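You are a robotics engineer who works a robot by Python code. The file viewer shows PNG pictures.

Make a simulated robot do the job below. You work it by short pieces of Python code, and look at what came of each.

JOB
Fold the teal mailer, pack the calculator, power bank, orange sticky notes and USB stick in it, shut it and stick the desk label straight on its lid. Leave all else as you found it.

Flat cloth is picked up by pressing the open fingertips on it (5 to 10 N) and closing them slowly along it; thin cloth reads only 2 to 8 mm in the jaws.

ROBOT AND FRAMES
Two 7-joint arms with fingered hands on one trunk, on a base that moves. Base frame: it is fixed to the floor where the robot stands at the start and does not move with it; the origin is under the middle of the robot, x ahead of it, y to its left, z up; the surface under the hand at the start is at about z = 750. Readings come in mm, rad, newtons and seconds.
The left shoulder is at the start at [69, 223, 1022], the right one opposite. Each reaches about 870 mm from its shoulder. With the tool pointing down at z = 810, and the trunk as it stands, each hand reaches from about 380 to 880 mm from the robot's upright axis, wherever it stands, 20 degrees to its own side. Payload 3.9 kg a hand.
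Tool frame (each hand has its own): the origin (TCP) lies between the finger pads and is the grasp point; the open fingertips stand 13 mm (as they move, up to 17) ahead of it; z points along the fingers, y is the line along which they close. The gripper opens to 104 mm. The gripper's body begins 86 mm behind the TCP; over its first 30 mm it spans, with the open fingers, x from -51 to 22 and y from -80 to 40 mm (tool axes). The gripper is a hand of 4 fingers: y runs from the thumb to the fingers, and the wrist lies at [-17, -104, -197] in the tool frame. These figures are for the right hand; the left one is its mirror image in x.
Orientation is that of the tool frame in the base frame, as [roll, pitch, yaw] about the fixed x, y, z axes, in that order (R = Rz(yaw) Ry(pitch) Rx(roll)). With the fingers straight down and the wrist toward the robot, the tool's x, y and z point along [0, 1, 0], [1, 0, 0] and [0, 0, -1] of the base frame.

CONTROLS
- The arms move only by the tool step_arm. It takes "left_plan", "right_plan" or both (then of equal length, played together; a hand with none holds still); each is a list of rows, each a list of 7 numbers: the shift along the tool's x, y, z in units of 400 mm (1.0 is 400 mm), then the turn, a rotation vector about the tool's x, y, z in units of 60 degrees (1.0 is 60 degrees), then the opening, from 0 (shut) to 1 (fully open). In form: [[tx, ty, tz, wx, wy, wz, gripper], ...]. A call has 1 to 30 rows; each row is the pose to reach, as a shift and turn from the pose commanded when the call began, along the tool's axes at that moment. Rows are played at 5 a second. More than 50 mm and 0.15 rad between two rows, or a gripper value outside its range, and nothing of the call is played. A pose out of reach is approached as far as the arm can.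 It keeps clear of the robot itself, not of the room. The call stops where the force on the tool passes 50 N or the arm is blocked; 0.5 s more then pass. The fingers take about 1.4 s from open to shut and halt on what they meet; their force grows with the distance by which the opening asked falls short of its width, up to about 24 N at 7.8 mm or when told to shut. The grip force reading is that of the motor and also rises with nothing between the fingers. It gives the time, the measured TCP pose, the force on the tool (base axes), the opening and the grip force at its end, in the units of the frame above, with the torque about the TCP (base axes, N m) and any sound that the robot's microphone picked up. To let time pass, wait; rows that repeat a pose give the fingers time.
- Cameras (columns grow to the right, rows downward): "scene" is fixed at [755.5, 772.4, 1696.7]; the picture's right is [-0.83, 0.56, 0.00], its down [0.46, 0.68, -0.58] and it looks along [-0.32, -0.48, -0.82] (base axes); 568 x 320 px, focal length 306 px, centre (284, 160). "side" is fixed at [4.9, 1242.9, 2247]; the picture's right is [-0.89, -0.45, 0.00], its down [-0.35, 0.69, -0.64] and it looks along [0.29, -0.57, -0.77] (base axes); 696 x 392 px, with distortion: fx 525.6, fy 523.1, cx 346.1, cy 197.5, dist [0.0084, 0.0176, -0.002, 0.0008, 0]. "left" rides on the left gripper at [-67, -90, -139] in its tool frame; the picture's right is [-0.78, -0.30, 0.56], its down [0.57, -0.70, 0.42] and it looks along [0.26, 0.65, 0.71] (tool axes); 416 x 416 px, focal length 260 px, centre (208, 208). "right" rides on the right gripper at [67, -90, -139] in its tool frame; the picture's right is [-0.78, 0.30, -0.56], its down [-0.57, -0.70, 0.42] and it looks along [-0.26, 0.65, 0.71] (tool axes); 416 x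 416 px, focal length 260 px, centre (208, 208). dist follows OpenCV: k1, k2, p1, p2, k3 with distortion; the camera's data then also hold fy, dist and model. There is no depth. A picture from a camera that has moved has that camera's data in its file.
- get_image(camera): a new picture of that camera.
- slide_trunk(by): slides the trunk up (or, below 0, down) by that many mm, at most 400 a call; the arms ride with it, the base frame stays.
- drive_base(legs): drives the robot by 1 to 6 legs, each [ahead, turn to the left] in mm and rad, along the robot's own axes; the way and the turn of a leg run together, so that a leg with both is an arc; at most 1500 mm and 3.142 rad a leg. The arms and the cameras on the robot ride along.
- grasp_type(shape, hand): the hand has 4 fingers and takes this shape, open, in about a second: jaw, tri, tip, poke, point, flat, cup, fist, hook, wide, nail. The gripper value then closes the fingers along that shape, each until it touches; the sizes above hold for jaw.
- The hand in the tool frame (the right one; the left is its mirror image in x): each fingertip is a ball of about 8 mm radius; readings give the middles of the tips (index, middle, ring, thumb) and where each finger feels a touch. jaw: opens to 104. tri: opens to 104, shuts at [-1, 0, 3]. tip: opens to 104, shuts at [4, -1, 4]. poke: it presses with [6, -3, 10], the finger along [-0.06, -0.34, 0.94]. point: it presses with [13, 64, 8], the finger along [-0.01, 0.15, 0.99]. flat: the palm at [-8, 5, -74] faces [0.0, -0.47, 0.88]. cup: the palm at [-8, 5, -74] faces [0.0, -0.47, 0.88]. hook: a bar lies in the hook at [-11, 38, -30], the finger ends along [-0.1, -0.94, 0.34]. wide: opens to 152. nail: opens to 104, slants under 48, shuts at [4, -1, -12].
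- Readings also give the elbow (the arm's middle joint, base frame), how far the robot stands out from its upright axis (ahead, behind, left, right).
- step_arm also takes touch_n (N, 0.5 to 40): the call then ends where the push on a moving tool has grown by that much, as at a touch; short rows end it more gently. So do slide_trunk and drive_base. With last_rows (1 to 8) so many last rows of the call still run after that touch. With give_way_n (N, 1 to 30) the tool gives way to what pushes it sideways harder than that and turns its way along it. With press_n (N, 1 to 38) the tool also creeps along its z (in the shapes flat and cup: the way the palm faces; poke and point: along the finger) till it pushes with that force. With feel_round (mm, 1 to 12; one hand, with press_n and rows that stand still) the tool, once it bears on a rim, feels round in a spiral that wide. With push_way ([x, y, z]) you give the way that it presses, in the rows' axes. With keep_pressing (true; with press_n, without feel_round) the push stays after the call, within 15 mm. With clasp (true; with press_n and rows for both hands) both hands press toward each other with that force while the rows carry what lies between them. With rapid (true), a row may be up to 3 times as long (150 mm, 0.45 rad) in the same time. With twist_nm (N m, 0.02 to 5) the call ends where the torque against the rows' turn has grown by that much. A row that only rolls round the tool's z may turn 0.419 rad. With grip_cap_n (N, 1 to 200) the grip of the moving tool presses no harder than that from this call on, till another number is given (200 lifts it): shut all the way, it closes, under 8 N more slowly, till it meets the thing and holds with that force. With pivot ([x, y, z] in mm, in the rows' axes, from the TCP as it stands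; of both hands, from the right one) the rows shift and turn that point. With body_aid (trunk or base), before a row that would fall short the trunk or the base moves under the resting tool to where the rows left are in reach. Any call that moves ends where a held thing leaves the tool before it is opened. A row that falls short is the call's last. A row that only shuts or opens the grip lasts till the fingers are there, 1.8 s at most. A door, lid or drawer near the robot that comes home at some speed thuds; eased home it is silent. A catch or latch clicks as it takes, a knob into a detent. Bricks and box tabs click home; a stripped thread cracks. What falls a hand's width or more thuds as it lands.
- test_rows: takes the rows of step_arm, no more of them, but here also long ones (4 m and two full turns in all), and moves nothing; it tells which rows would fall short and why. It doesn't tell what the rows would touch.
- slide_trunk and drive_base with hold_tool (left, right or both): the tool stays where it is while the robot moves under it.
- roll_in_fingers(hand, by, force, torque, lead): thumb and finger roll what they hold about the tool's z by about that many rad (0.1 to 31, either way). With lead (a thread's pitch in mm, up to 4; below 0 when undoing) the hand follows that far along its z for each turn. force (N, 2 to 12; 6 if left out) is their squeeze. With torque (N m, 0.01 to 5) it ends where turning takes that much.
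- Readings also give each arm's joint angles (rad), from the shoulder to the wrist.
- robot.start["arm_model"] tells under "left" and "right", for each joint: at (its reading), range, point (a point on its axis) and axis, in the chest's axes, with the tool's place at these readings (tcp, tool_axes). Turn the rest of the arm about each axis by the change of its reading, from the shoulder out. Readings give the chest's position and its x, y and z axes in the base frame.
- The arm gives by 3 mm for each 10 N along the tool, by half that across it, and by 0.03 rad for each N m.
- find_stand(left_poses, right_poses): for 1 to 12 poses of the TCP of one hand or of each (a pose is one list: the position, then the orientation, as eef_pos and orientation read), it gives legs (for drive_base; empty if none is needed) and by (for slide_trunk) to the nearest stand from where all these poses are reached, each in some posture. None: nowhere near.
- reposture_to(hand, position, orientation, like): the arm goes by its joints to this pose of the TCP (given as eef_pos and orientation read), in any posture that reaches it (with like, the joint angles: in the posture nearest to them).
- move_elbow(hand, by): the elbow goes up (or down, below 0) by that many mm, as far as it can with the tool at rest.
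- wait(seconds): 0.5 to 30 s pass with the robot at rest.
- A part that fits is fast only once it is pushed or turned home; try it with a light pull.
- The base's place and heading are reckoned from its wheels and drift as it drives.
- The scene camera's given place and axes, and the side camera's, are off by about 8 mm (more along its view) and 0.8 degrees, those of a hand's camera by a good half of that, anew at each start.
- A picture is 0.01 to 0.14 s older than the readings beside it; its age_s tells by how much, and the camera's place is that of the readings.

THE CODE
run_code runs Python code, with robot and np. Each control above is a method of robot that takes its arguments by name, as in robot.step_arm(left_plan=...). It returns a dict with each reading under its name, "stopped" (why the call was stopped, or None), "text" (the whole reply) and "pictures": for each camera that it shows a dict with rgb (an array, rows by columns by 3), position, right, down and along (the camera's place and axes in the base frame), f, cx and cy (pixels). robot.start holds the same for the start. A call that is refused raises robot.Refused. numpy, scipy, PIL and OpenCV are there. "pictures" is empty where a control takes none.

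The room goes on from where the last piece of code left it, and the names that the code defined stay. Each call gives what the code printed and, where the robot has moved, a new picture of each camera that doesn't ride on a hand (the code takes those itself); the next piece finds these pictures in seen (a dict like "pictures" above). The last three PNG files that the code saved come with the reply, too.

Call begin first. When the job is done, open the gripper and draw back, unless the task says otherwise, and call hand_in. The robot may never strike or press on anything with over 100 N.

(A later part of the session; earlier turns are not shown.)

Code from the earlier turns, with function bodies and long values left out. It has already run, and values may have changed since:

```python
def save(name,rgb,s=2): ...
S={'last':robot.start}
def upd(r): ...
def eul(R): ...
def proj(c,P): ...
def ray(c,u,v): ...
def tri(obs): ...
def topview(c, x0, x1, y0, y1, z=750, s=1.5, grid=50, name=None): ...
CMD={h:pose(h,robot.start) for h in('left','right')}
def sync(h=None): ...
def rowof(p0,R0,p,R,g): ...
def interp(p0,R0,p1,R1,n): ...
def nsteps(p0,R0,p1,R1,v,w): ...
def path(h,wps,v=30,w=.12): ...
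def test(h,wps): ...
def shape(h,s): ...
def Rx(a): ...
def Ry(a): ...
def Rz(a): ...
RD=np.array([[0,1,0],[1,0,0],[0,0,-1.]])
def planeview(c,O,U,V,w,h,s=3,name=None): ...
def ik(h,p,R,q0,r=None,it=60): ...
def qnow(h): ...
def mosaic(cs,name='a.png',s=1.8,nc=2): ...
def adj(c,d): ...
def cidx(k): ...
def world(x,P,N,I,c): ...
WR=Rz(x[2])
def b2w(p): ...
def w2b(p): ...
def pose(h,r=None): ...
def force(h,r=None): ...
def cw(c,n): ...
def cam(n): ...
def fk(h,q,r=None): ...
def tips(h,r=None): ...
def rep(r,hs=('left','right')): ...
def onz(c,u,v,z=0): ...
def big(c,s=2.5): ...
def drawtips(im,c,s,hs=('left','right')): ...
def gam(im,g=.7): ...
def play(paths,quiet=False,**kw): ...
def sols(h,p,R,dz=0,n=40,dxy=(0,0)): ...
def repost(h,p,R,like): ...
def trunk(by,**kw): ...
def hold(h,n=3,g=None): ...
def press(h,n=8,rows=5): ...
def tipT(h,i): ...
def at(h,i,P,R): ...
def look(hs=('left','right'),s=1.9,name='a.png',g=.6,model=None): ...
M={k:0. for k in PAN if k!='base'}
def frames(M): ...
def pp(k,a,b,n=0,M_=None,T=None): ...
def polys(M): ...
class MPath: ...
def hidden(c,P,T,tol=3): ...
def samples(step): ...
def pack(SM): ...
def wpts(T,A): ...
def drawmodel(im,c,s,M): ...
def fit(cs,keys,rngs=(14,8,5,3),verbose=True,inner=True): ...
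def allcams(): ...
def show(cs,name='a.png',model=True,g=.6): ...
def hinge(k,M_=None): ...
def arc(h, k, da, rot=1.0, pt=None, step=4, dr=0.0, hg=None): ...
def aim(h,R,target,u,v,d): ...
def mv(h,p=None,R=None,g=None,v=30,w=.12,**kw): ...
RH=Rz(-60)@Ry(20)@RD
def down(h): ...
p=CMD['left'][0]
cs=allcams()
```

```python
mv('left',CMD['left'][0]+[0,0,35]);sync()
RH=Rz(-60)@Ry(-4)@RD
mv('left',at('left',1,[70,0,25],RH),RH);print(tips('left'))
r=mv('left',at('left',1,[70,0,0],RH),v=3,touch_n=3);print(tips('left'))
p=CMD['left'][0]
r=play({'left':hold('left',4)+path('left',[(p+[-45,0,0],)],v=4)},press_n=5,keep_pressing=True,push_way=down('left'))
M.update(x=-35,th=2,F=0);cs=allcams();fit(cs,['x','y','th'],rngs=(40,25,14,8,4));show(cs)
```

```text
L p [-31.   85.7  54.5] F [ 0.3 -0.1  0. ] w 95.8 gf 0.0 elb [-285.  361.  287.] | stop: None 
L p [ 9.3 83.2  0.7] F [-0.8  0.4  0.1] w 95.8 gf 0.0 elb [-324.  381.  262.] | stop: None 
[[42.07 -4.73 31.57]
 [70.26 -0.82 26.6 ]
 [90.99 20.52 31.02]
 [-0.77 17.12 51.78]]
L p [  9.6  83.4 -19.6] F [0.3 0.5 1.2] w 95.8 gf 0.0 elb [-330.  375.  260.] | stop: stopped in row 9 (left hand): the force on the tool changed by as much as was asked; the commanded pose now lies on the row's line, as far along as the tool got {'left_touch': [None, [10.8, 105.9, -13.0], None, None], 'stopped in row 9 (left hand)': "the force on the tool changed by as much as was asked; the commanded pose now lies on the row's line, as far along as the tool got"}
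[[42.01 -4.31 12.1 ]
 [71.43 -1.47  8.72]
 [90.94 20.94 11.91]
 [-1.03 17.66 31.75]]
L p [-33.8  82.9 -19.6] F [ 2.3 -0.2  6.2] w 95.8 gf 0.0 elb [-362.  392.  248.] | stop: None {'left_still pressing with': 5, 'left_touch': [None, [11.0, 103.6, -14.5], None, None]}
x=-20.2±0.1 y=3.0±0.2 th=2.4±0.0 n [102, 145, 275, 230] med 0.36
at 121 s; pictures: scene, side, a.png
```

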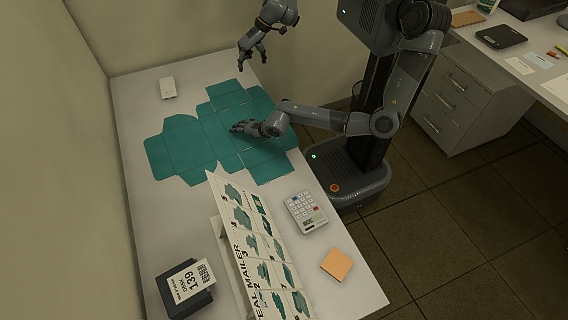

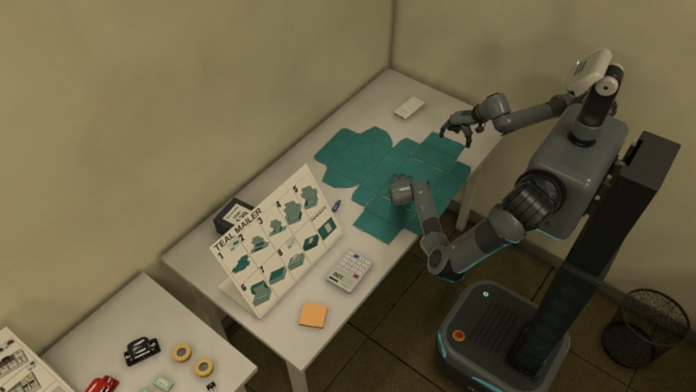

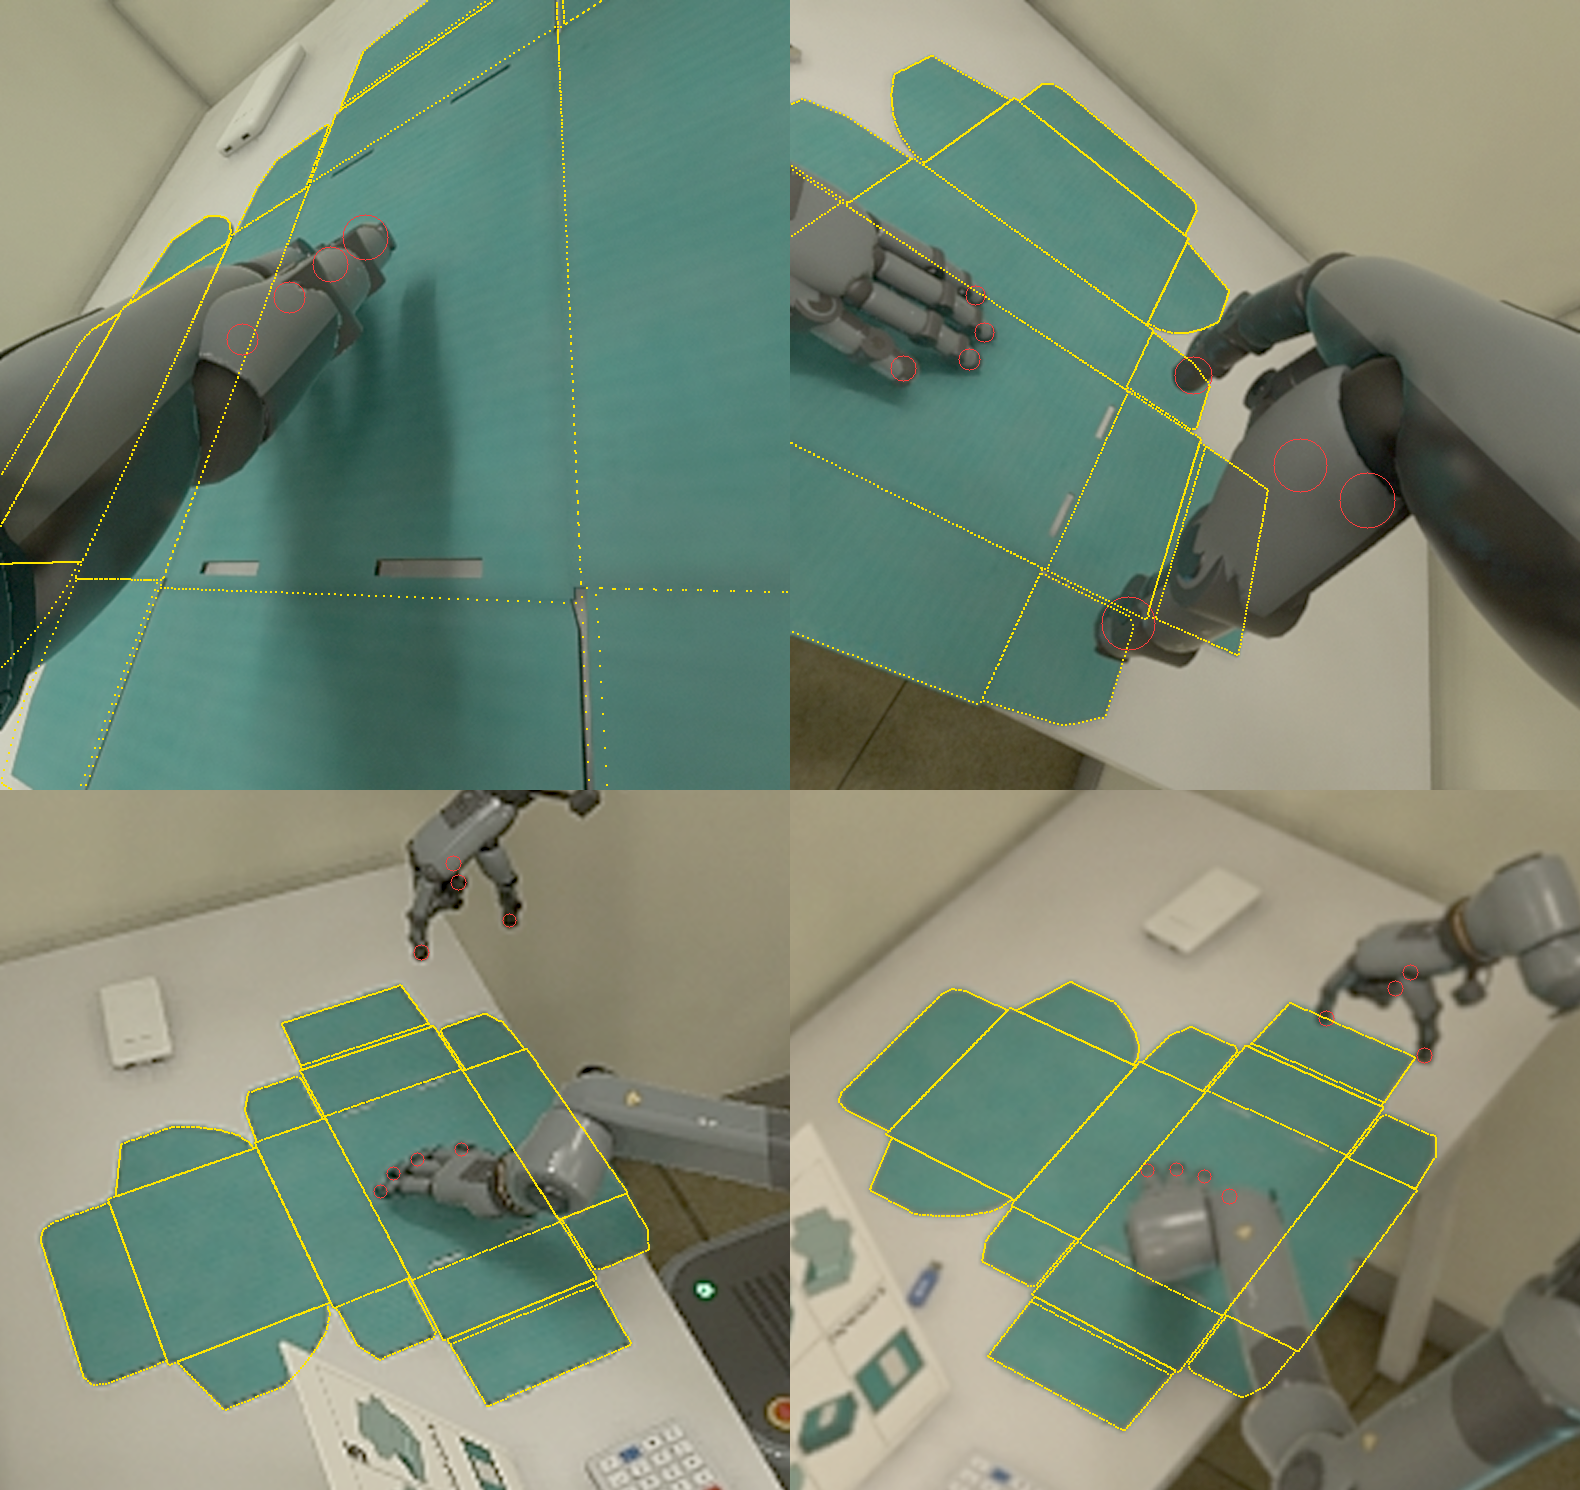

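```python
mv('left',CMD['left'][0]+[0,0,30]);sync()
mv('left',at('left',1,[75,10,25],RH),RH,quiet=True)
r=mv('left',at('left',1,[75,10,0],RH),v=3,touch_n=3)
p=CMD['left'][0]
r=play({'left':hold('left',6)+path('left',[(p+[-55,0,0],)],v=4)},press_n=12,keep_pressing=True,push_way=down('left'))
M.update(x=-40);cs=allcams();fit(cs,['x','y','th'],rngs=(30,20,14,8,4))
```

```text
L p [-34.4  83.6   6.2] F [0.6 0.1 0.4] w 95.8 gf 0.0 elb [-360.  402.  250.] | stop: None 
L p [ 13.   92.6 -19.1] F [ 0.7 -0.8  1.1] w 95.8 gf 0.1 elb [-326.  376.  263.] | stop: stopped in row 11 (left hand): the force on the tool changed by as much as was asked; the commanded pose now lies on the row's line, as far along as the tool got {'left_touch': [None, [11.2, 105.9, -13.3], None, None], 'stopped in row 11 (left hand)': "the force on the tool changed by as much as was asked; the commanded pose now lies on the row's line, as far along as the tool got"}
L p [-37.8  91.5 -24.5] F [ 4.  -0.8 13.8] w 0.0 gf 0.0 elb [-372.  396.  242.] | stop: None {'left_still pressing with': 12, 'left_touch': [None, [11.5, 105.6, -15.2], None, None]}
x=-33.8±0.1 y=4.7±0.2 th=2.3±0.0 n [102, 140, 265, 223] med 0.3
at 130 s; pictures: scene, side
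```

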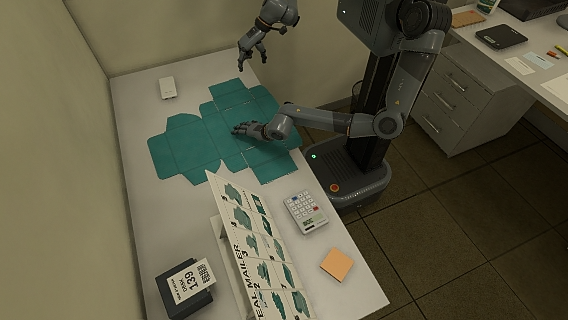

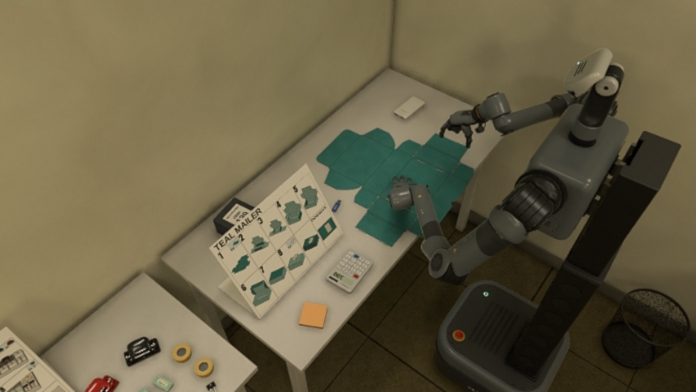

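```python
mv('left',CMD['left'][0]+[0,0,90]);sync()
shape('left','jaw')
RLh=Rx(3)@Rz(-90)@RD
mv('left',[25,35,30],RLh)
mv('left',[25,35,8],v=3,touch_n=3,quiet=True);press('left',10)
RT=Ry(-30)@RD
mv('right',[-150,-60,110],RD,.42);mv('right',g=.42,quiet=True)
mv('right',at('right',3,[-214,-45,50],RT),RT)
mv('right',at('right',3,[-214,-45,-12],RT),RT,v=10);print(tips('right'),qnow('right'))
cs=allcams();fit(cs,['x','y','th']);show(cs)
```

```text
!! left off by [ -1.66  -0.39 -10.  ] ang 0.04993590294771181
L p [-39.5  91.1  55.5] F [ 0.4  0.6 -0.3] w 0.0 gf 0.1 elb [-359.  417.  259.] | stop: None 
L p [24.7 33.2 29.9] F [-0.4 -0.3  0.5] w 101.0 gf 0.1 elb [-247.  309.  318.] | stop: None 
L p [24.8 32.9 18. ] F [-0.4  0.8  1.6] w 101.2 gf 0.1 elb [-248.  307.  317.] | stop: stopped in row 7 (left hand): the force on the tool changed by as much as was asked; the commanded pose now lies on the row's line, as far along as the tool got {'left_touch': [None, [11.0, 62.5, 13.6], None, None], 'stopped in row 7 (left hand)': "the force on the tool changed by as much as was asked; the commanded pose now lies on the row's line, as far along as the tool got"}
L p [24.9 33.7 17.1] F [-1.   1.2  8.3] w 100.1 gf 0.0 elb [-249.  301.  314.] | stop: None {'left_mean force': [-0.93, 1.34, 6.56], 'left_still pressing with': 10, 'left_touch': [None, [10.3, 61.9, 10.5], None, None], 'right_mean force': [0.29, 0.1, 0.02]}
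R p [-148.7  -60.3  110.7] F [0.  0.3 0. ] w 43.8 gf 0.1 elb [-445. -367.  296.] | stop: None {'left_still pressing with': 10, 'left_touch': [None, [9.1, 62.8, 12.7], None, None]}
R p [-179.3  -43.7   55.2] F [-0.   0.2 -0.4] w 43.8 gf 0.1 elb [-513. -352.  279.] | stop: None {'left_still pressing with': 10, 'left_touch': [None, [9.9, 63.8, 11.8], None, None]}
R p [-178.7  -44.2   -8.3] F [-0.5 -0.9 -0.5] w 43.8 gf 0.2 elb [-507. -333.  263.] | stop: None {'left_still pressing with': 10, 'left_touch': [None, [10.2, 62.9, 12.4], None, None]}
[[-160.21  -33.63   16.7 ]
 [-205.01  -54.7    28.96]
 [-211.99  -74.48   35.11]
 [-212.42  -45.13  -12.74]] [-0.13  0.76 -1.16  1.76 -1.22 -1.01  2.  ]
x=-36.2±0.2 y=6.3±0.3 th=2.3±0.0 n [61, 81, 231, 203] med 0.43
at 142 s; pictures: scene, side, a.png
```

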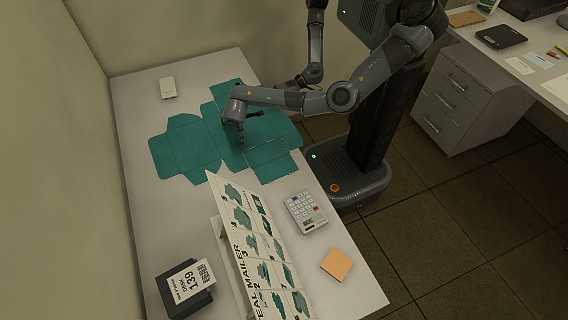

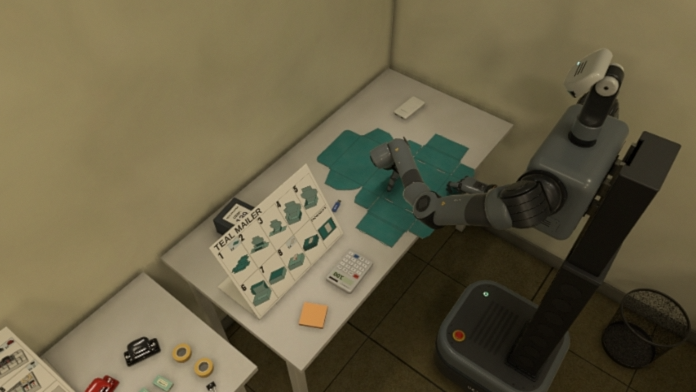

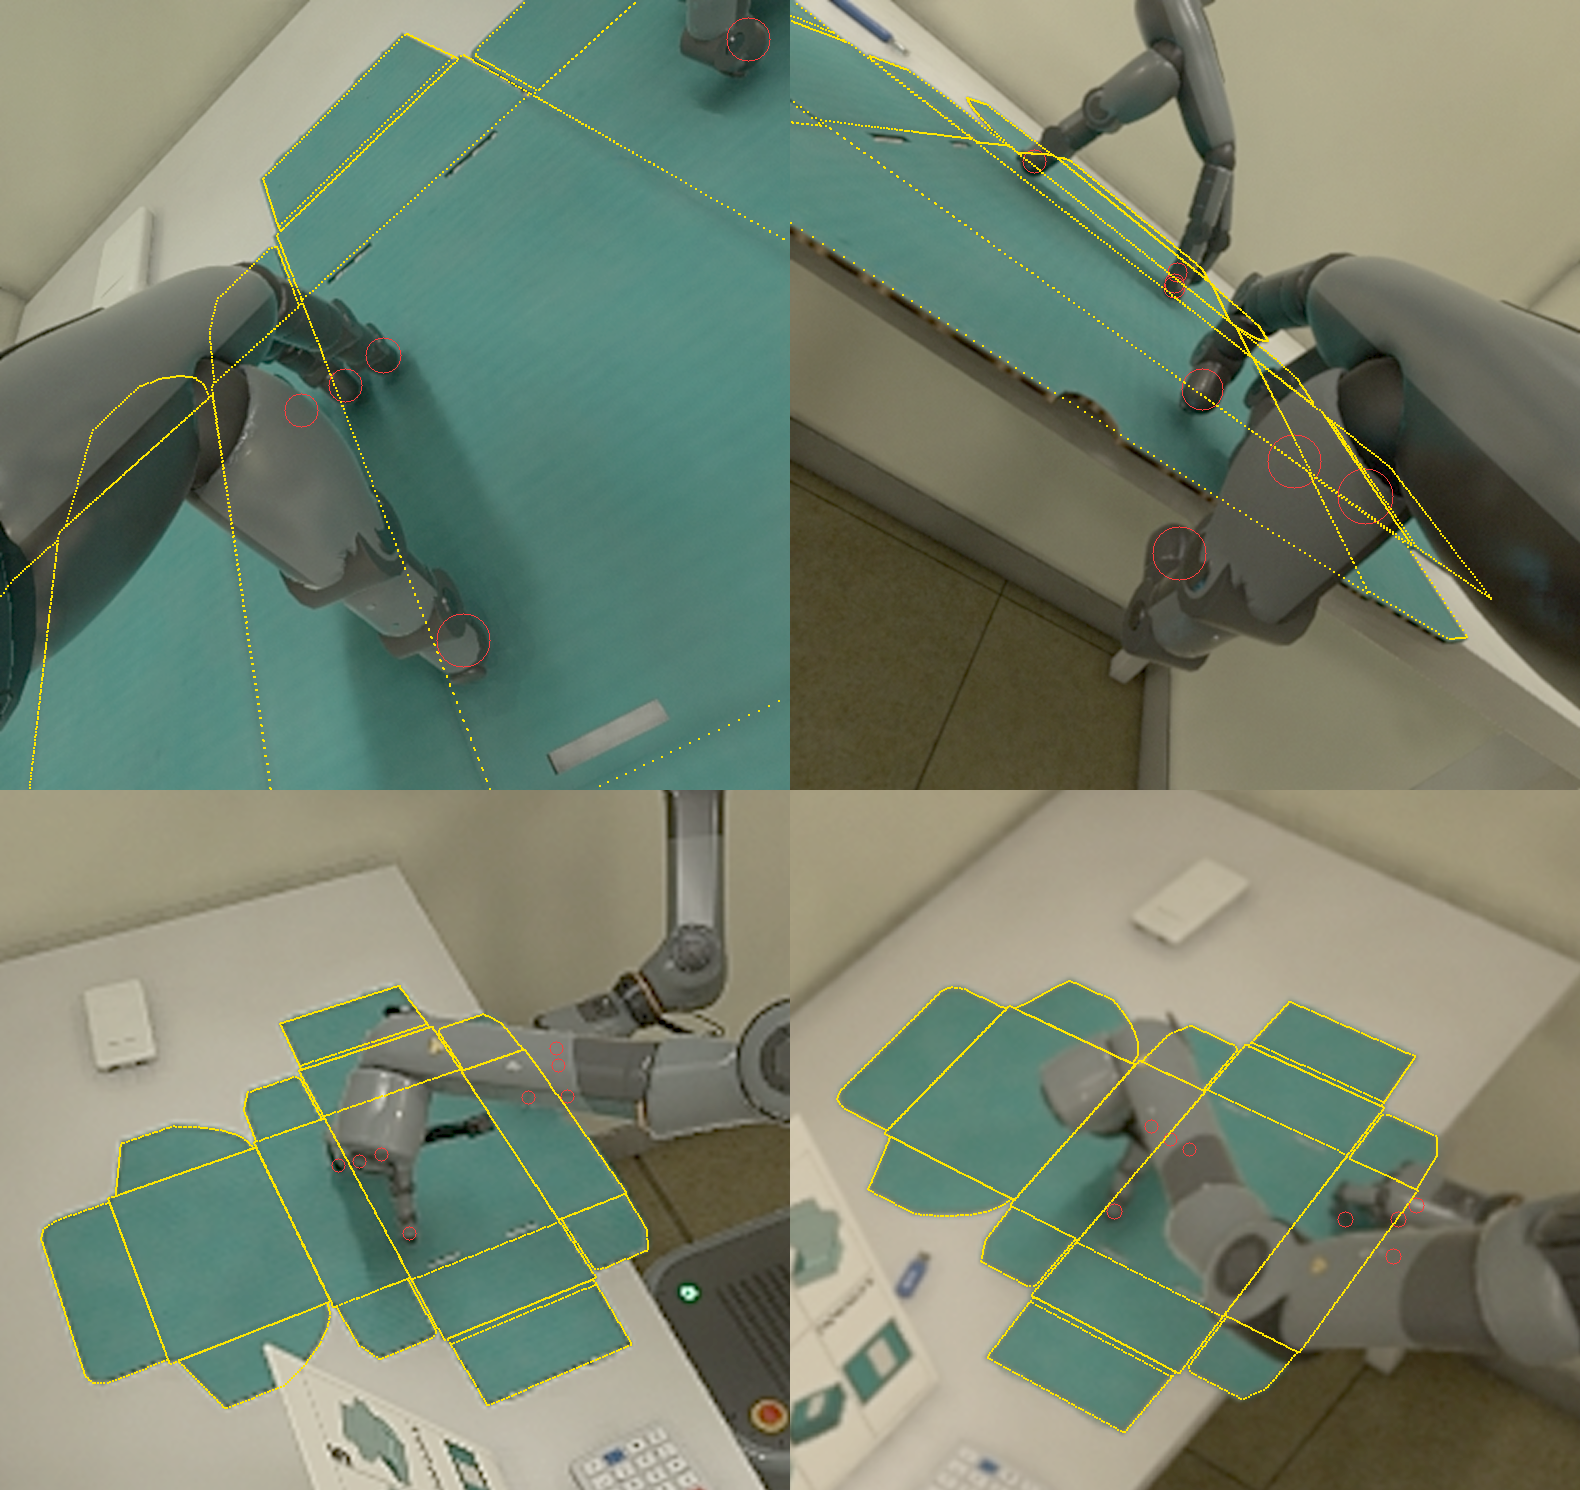

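```python
def rep(r,hs=('left','right')):
    for h in hs:
        f=np.array(r.get(h+'_mean force',r[h+'_wrist_force']))@WR
        t=r.get(h+'_touch');t='' if not t else 'T'+str({'imrt'[i]:[round(a) for a in q] for i,q in enumerate(t) if q})
        print(h[0].upper(),'p',pose(h,r)[0].round(1),'F',f.round(1),'w',r[h+'_grip_width'],'gf',r[h+'_gripper_force'],'elb',b2w(r[h+'_elbow']).round(0),t,end=' | ')
    ex={k:v for k,v in r.items() if k not in robot.start and k!='pictures' and not any(s in k for s in('allow a turn','_touch','mean force','still pressing','stopped in'))}
    print(('STOP '+r['stopped'][:90]) if r['stopped'] else '',ex if ex else '')
def go(h,wps,v=10,w=.08,still=3,**kw):
    P=path(h,wps,v,w);return play({h:P+[P[-1]]*still},**kw)
tt=tipT('right',3)
go('right',[(at('right',3,[-188,-45,-12],RT),),(at('right',3,[-188,-45,12],RT),),(at('right',3,[-180,-45,16],RT),)],v=5)
def onpan(k,a,b,n,**ang): return pp(k,a,b,n,M_={**M,**ang})
for A in(30,45,60):
    R_=Ry(-30+(A-20)*.3)@RD
    go('right',[(onpan('F',-82-64,-46,-10.5,F=A)-R_@tt,R_)],v=6)
M['F']=60;cs=allcams();fit(cs,['x','y','th','F']);show(cs)
```

```text
R p [-146.6  -43.5   19.8] F [-1.4 -0.2 -1.1] w 43.3 gf 0.1 elb [-492. -336.  265.] T{'t': [1, -26, -19]} |  
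R p [-144.   -44.6   26.7] F [-2.8  0.1 -1.4] w 43.9 gf 0.1 elb [-491. -337.  266.] T{'t': [-2, -40, -30]} |  
R p [-137.3  -43.4   39.1] F [-8.7 -0.8 -0.4] w 43.5 gf 0.1 elb [-485. -341.  268.] T{'t': [0, -41, -32]} |  
R p [-126.9  -43.6   47.8] F [-8.2  0.4 -1.5] w 43.7 gf 0.1 elb [-469. -345.  268.] T{'t': [1, -26, -18]} |  
x=-28.8±0.2 y=6.5±0.3 th=3.0±0.1 F=57.0±0.8 n [12, 74, 199, 151] med 0.6
at 150 s; pictures: scene, side, a.png
```

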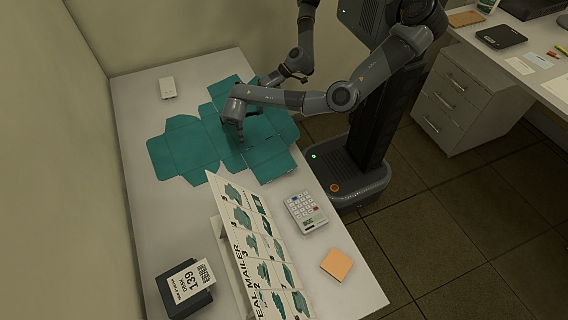

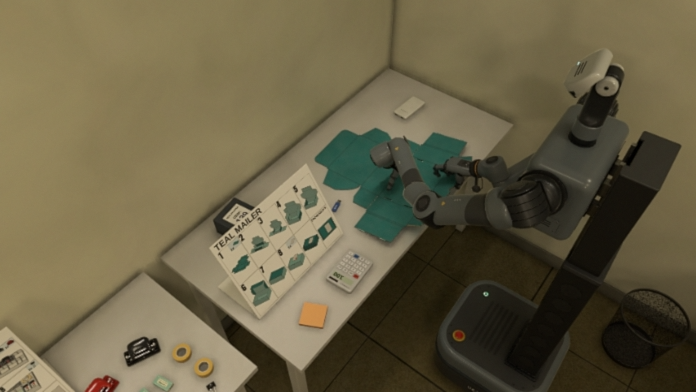

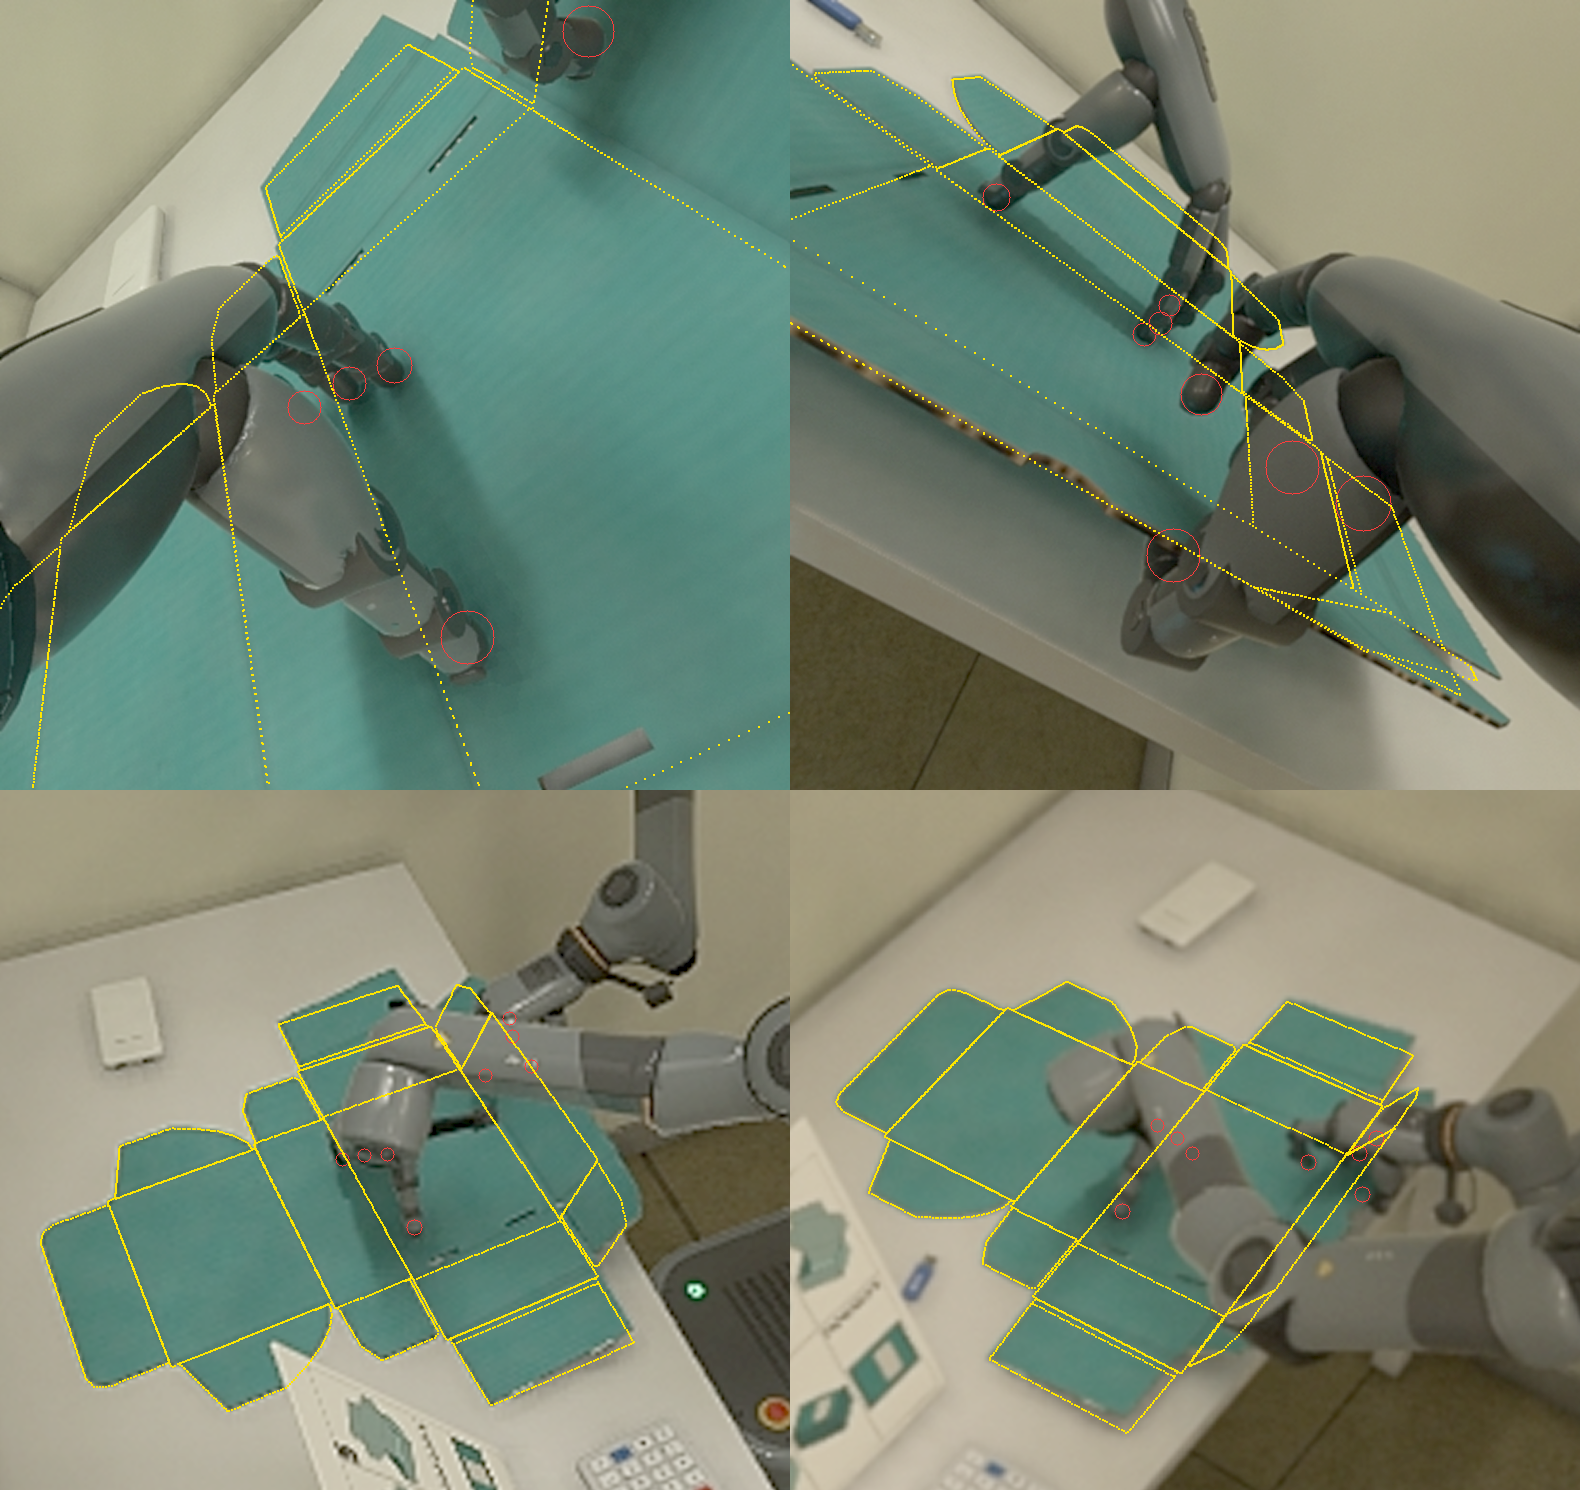

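```python
go('right',[(at('right',3,[-172,-45,38],Ry(-25)@RD),Ry(-25)@RD),(at('right',3,[-186,-45,14],RT),RT),(at('right',3,[-205,-45,-8],RT),RT)],v=6)
mv('left',CMD['left'][0]+[0,0,30]);sync()
M['F']=10;cs=allcams();fit(cs,['x','y','th','F']);show(cs)
```

```text
R p [-170.9  -45.4   -3. ] F [ 0.   0.  -0.2] w 43.7 gf 0.0 elb [-506. -335.  262.]  |  
!! left off by [ 0.15 -0.28 -7.1 ] ang 0.015820857089618782
L p [25.1 33.5 40. ] F [0.9 0.5 0. ] w 103.7 gf 0.0 elb [-250.  315.  316.]  |  
x=-31.1±0.2 y=8.2±0.2 th=2.9±0.0 F=4.7±0.7 n [48, 97, 224, 195] med 0.43
at 154 s; pictures: scene, side, a.png
```

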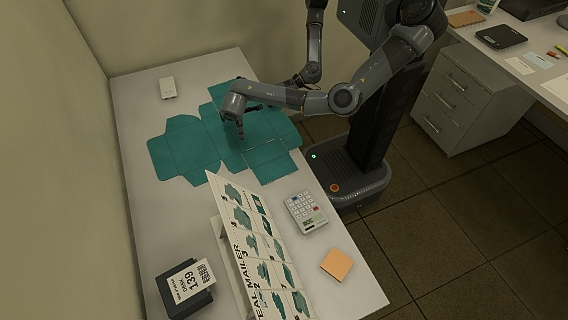

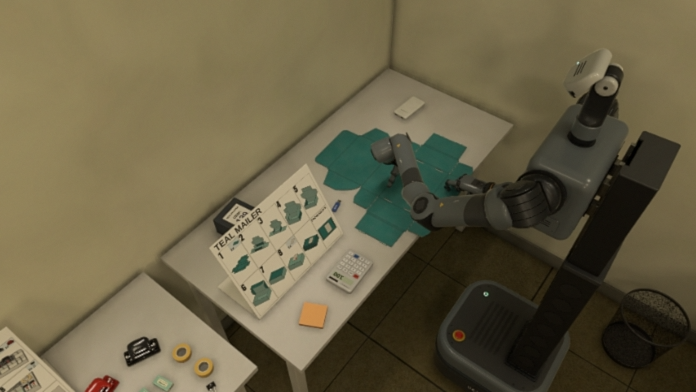

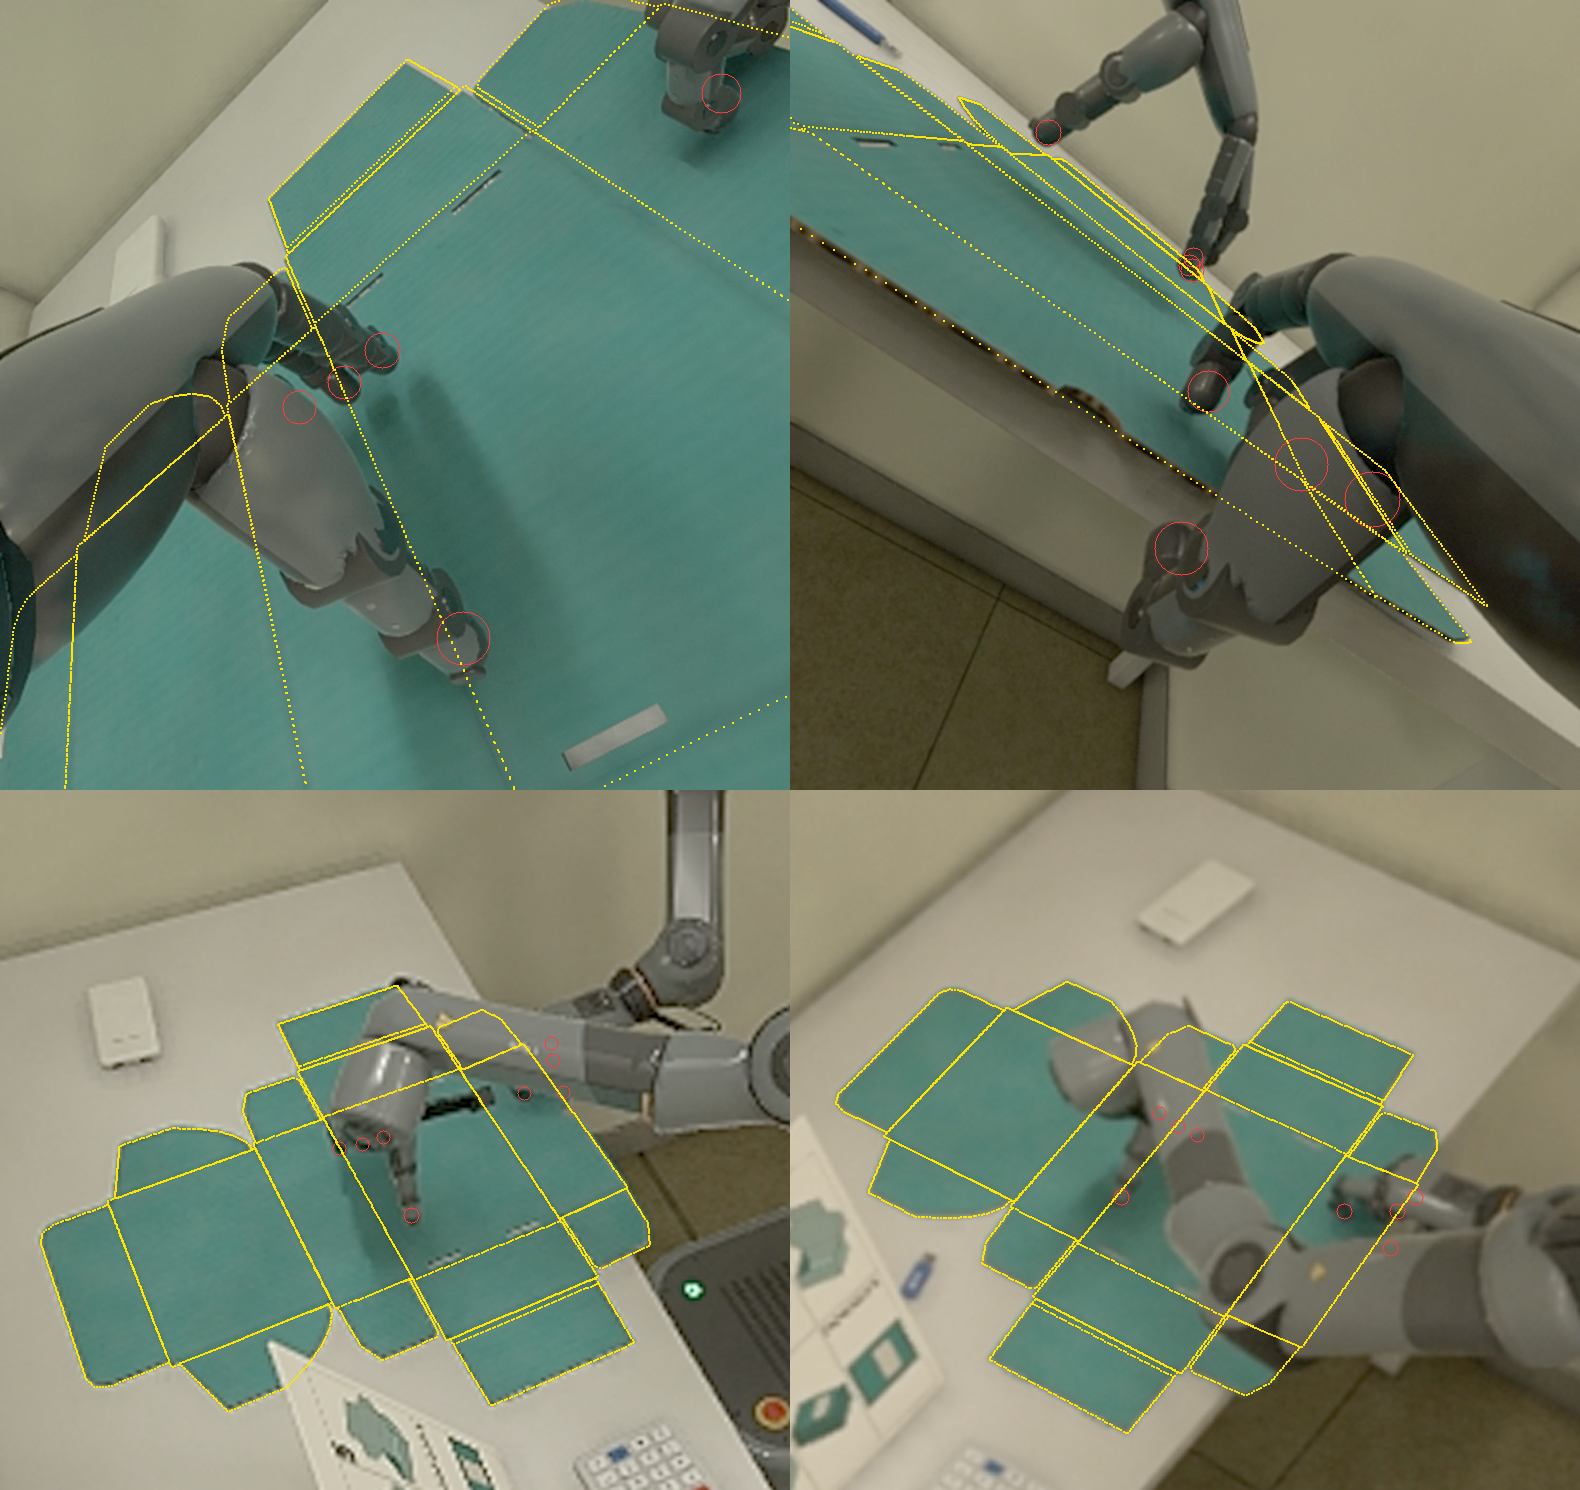

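```python
RLh=Rx(-2)@Rz(-90)@RD
mv('left',[-45,55,30],RLh)
mv('left',[-45,55,8],v=3,touch_n=3,quiet=True);press('left',14,8)
go('right',[(at('right',3,[-205,-62,-8],RT),),(at('right',3,[-187,-62,-8],RT),),(at('right',3,[-186,-62,12],RT),)],v=5)
for A in(30,45,60,75,90):
    R_=Ry(-30+(A-20)*.3)@RD
    go('right',[(onpan('F',-82-70,-66,-10.5,F=A)-R_@tt,R_)],v=6)
    if np.linalg.norm(force('right'))>6:break
M['F']=A;cs=allcams();fit(cs,['x','y','th','F']);show(cs)
```

```text
L p [-45.3  54.6  29.4] F [ 0.2 -0.2  0.2] w 103.7 gf 0.0 elb [-301.  379.  284.]  |  
L p [-44.7  54.4  14.6] F [0.5 0.1 1.9] w 103.7 gf 0.0 elb [-301.  371.  280.] T{'t': [0, -61, 9]} | STOP stopped in row 8 (left hand): the force on the tool changed by as much as was asked; the c 
L p [-45.2  53.7  13.6] F [-2.1  2.2 12. ] w 103.7 gf 0.0 elb [-300.  373.  278.] T{'m': [10, 63, 12], 't': [1, -62, 7]} |  
R p [-156.6  -62.9   14.9] F [ 0.5 -0.1 -1.7] w 43.7 gf 0.0 elb [-505. -345.  273.] T{'t': [0, -26, -18]} |  
R p [-144.9  -64.1   28.8] F [-3.2 -1.  -3. ] w 43.4 gf 0.1 elb [-503. -348.  278.] T{'t': [1, -25, -16]} |  
R p [-136.7  -64.9   41.7] F [-2.3 -1.5 -3.1] w 43.7 gf 0.0 elb [-486. -356.  280.] T{'t': [0, -25, -15]} |  
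R p [-122.   -62.8   54. ] F [-3.5 -1.3 -2.2] w 43.1 gf 0.0 elb [-473. -357.  282.] T{'t': [1, -25, -14]} |  
R p [-107.1  -62.3   60.2] F [-2.9 -0.7 -1.9] w 43.5 gf 0.1 elb [-456. -356.  282.] T{'t': [1, -24, -14]} |  
R p [-90.3 -61.6  63.3] F [-3.2 -0.5 -0. ] w 43.2 gf 0.1 elb [-435. -352.  282.] T{'t': [1, -24, -12]} |  
x=-27.9±0.1 y=6.1±0.3 th=4.1±0.0 F=85.6±0.2 n [58, 66, 236, 192] med 0.34
at 171 s; pictures: scene, side, a.png
```

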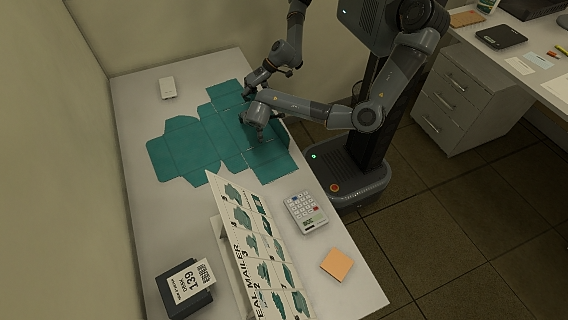

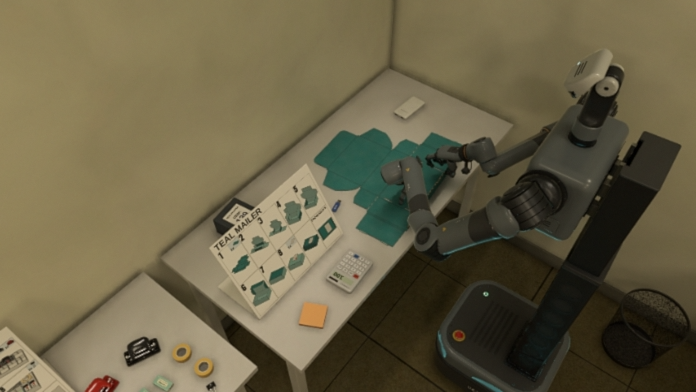

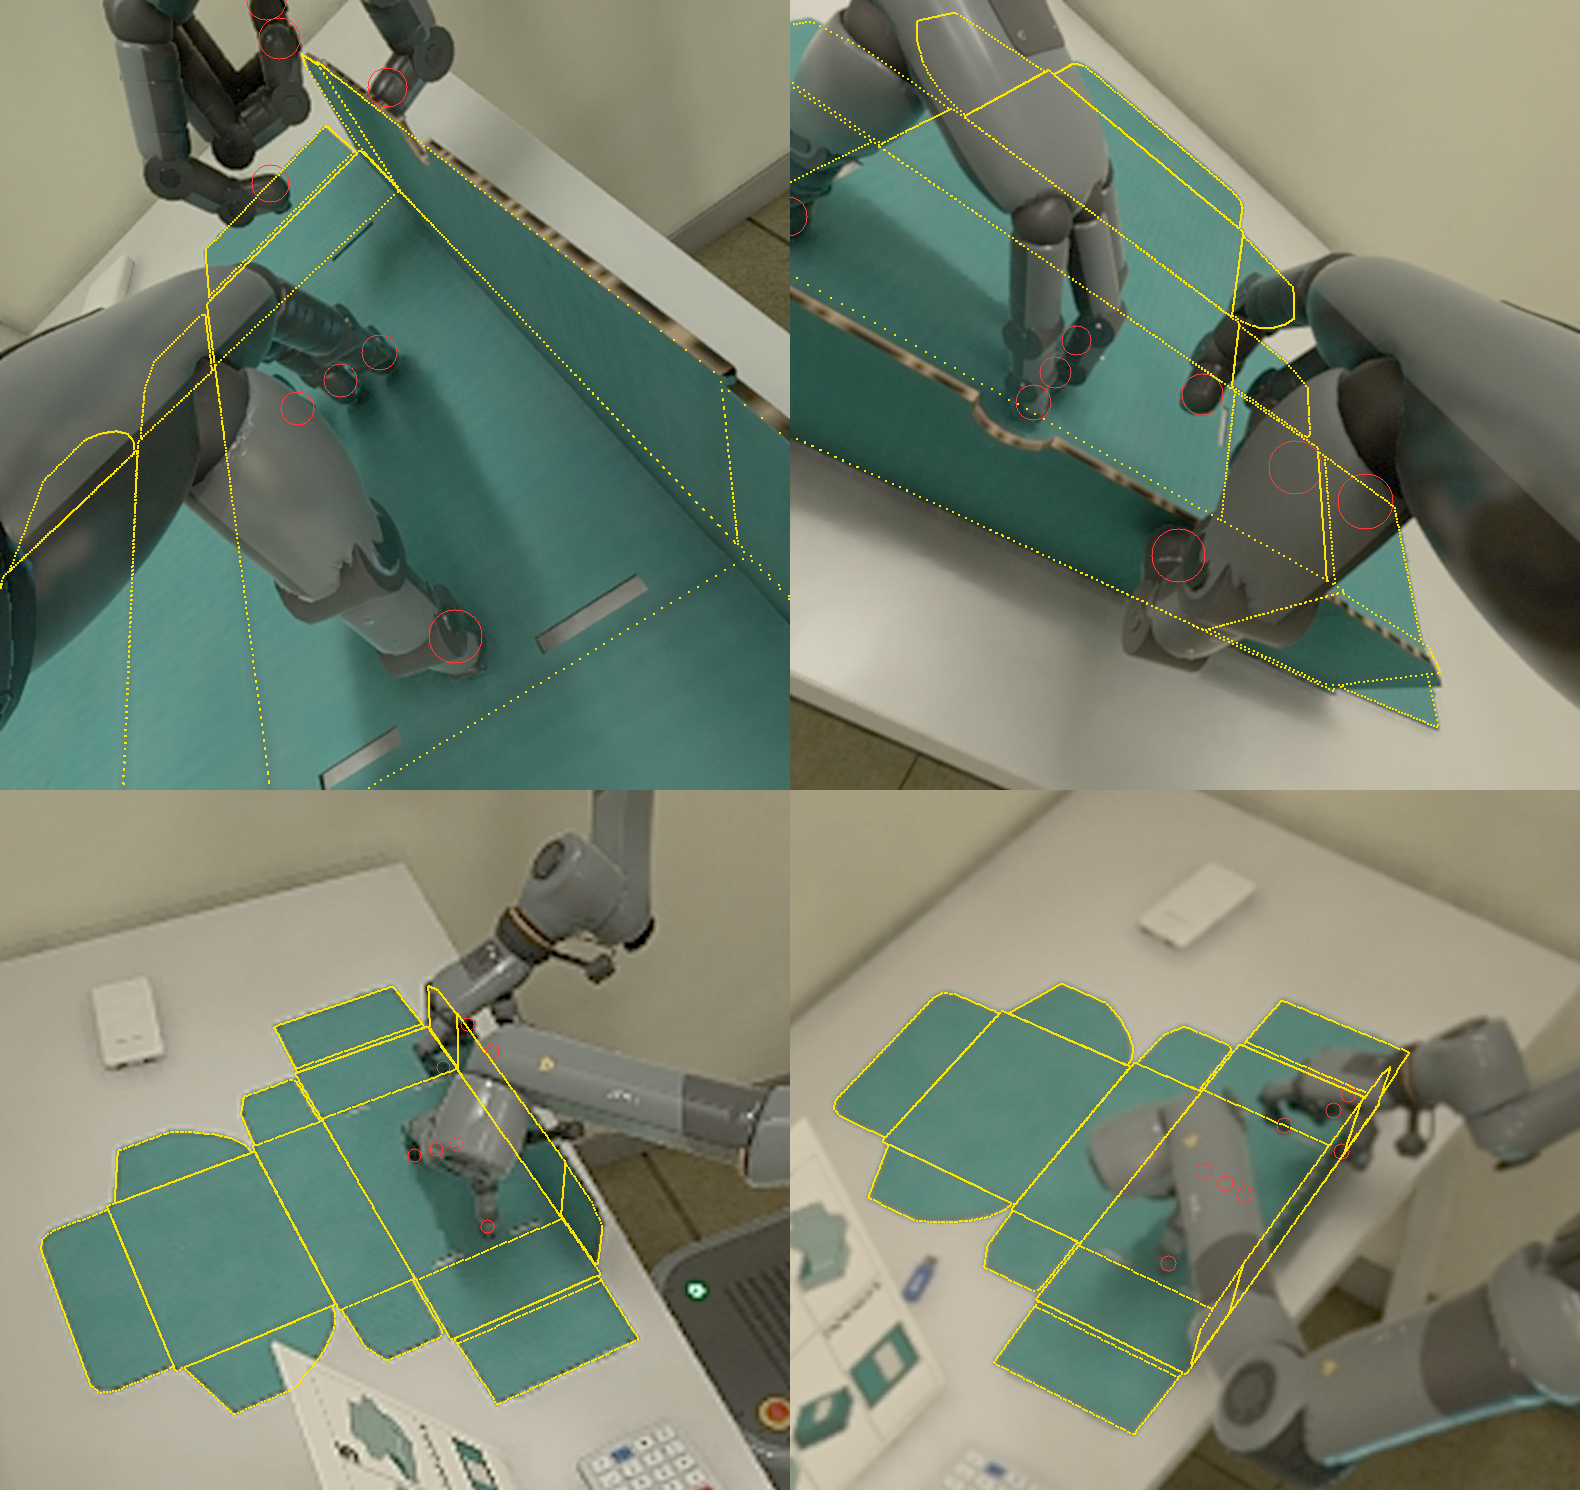

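```python
for A in(70,50,35):
    R_=Ry(-15)@RD
    go('right',[(onpan('F',-82-72,-66,-10.5,F=A)-R_@tt,R_)],v=8)
    if A==50 and np.linalg.norm(force('right'))<1 and not S['last'].get('right_touch'):break
M['F']=60;cs=allcams();fit(cs,['x','y','th','F']);show(cs)
```

```text
R p [-108.4  -66.4   60.6] F [-0.8  0.5 -0.2] w 43.3 gf 0.0 elb [-460. -355.  287.] T{'t': [1, -23, -14]} |  
R p [-128.2  -66.3   44.9] F [ 0.1 -0.2 -0.1] w 43.3 gf 0.1 elb [-476. -359.  284.]  |  
x=-28.0±0.1 y=6.2±0.3 th=4.1±0.0 F=60.6±0.6 n [32, 71, 249, 206] med 0.34
at 177 s; pictures: scene, side, a.png
```

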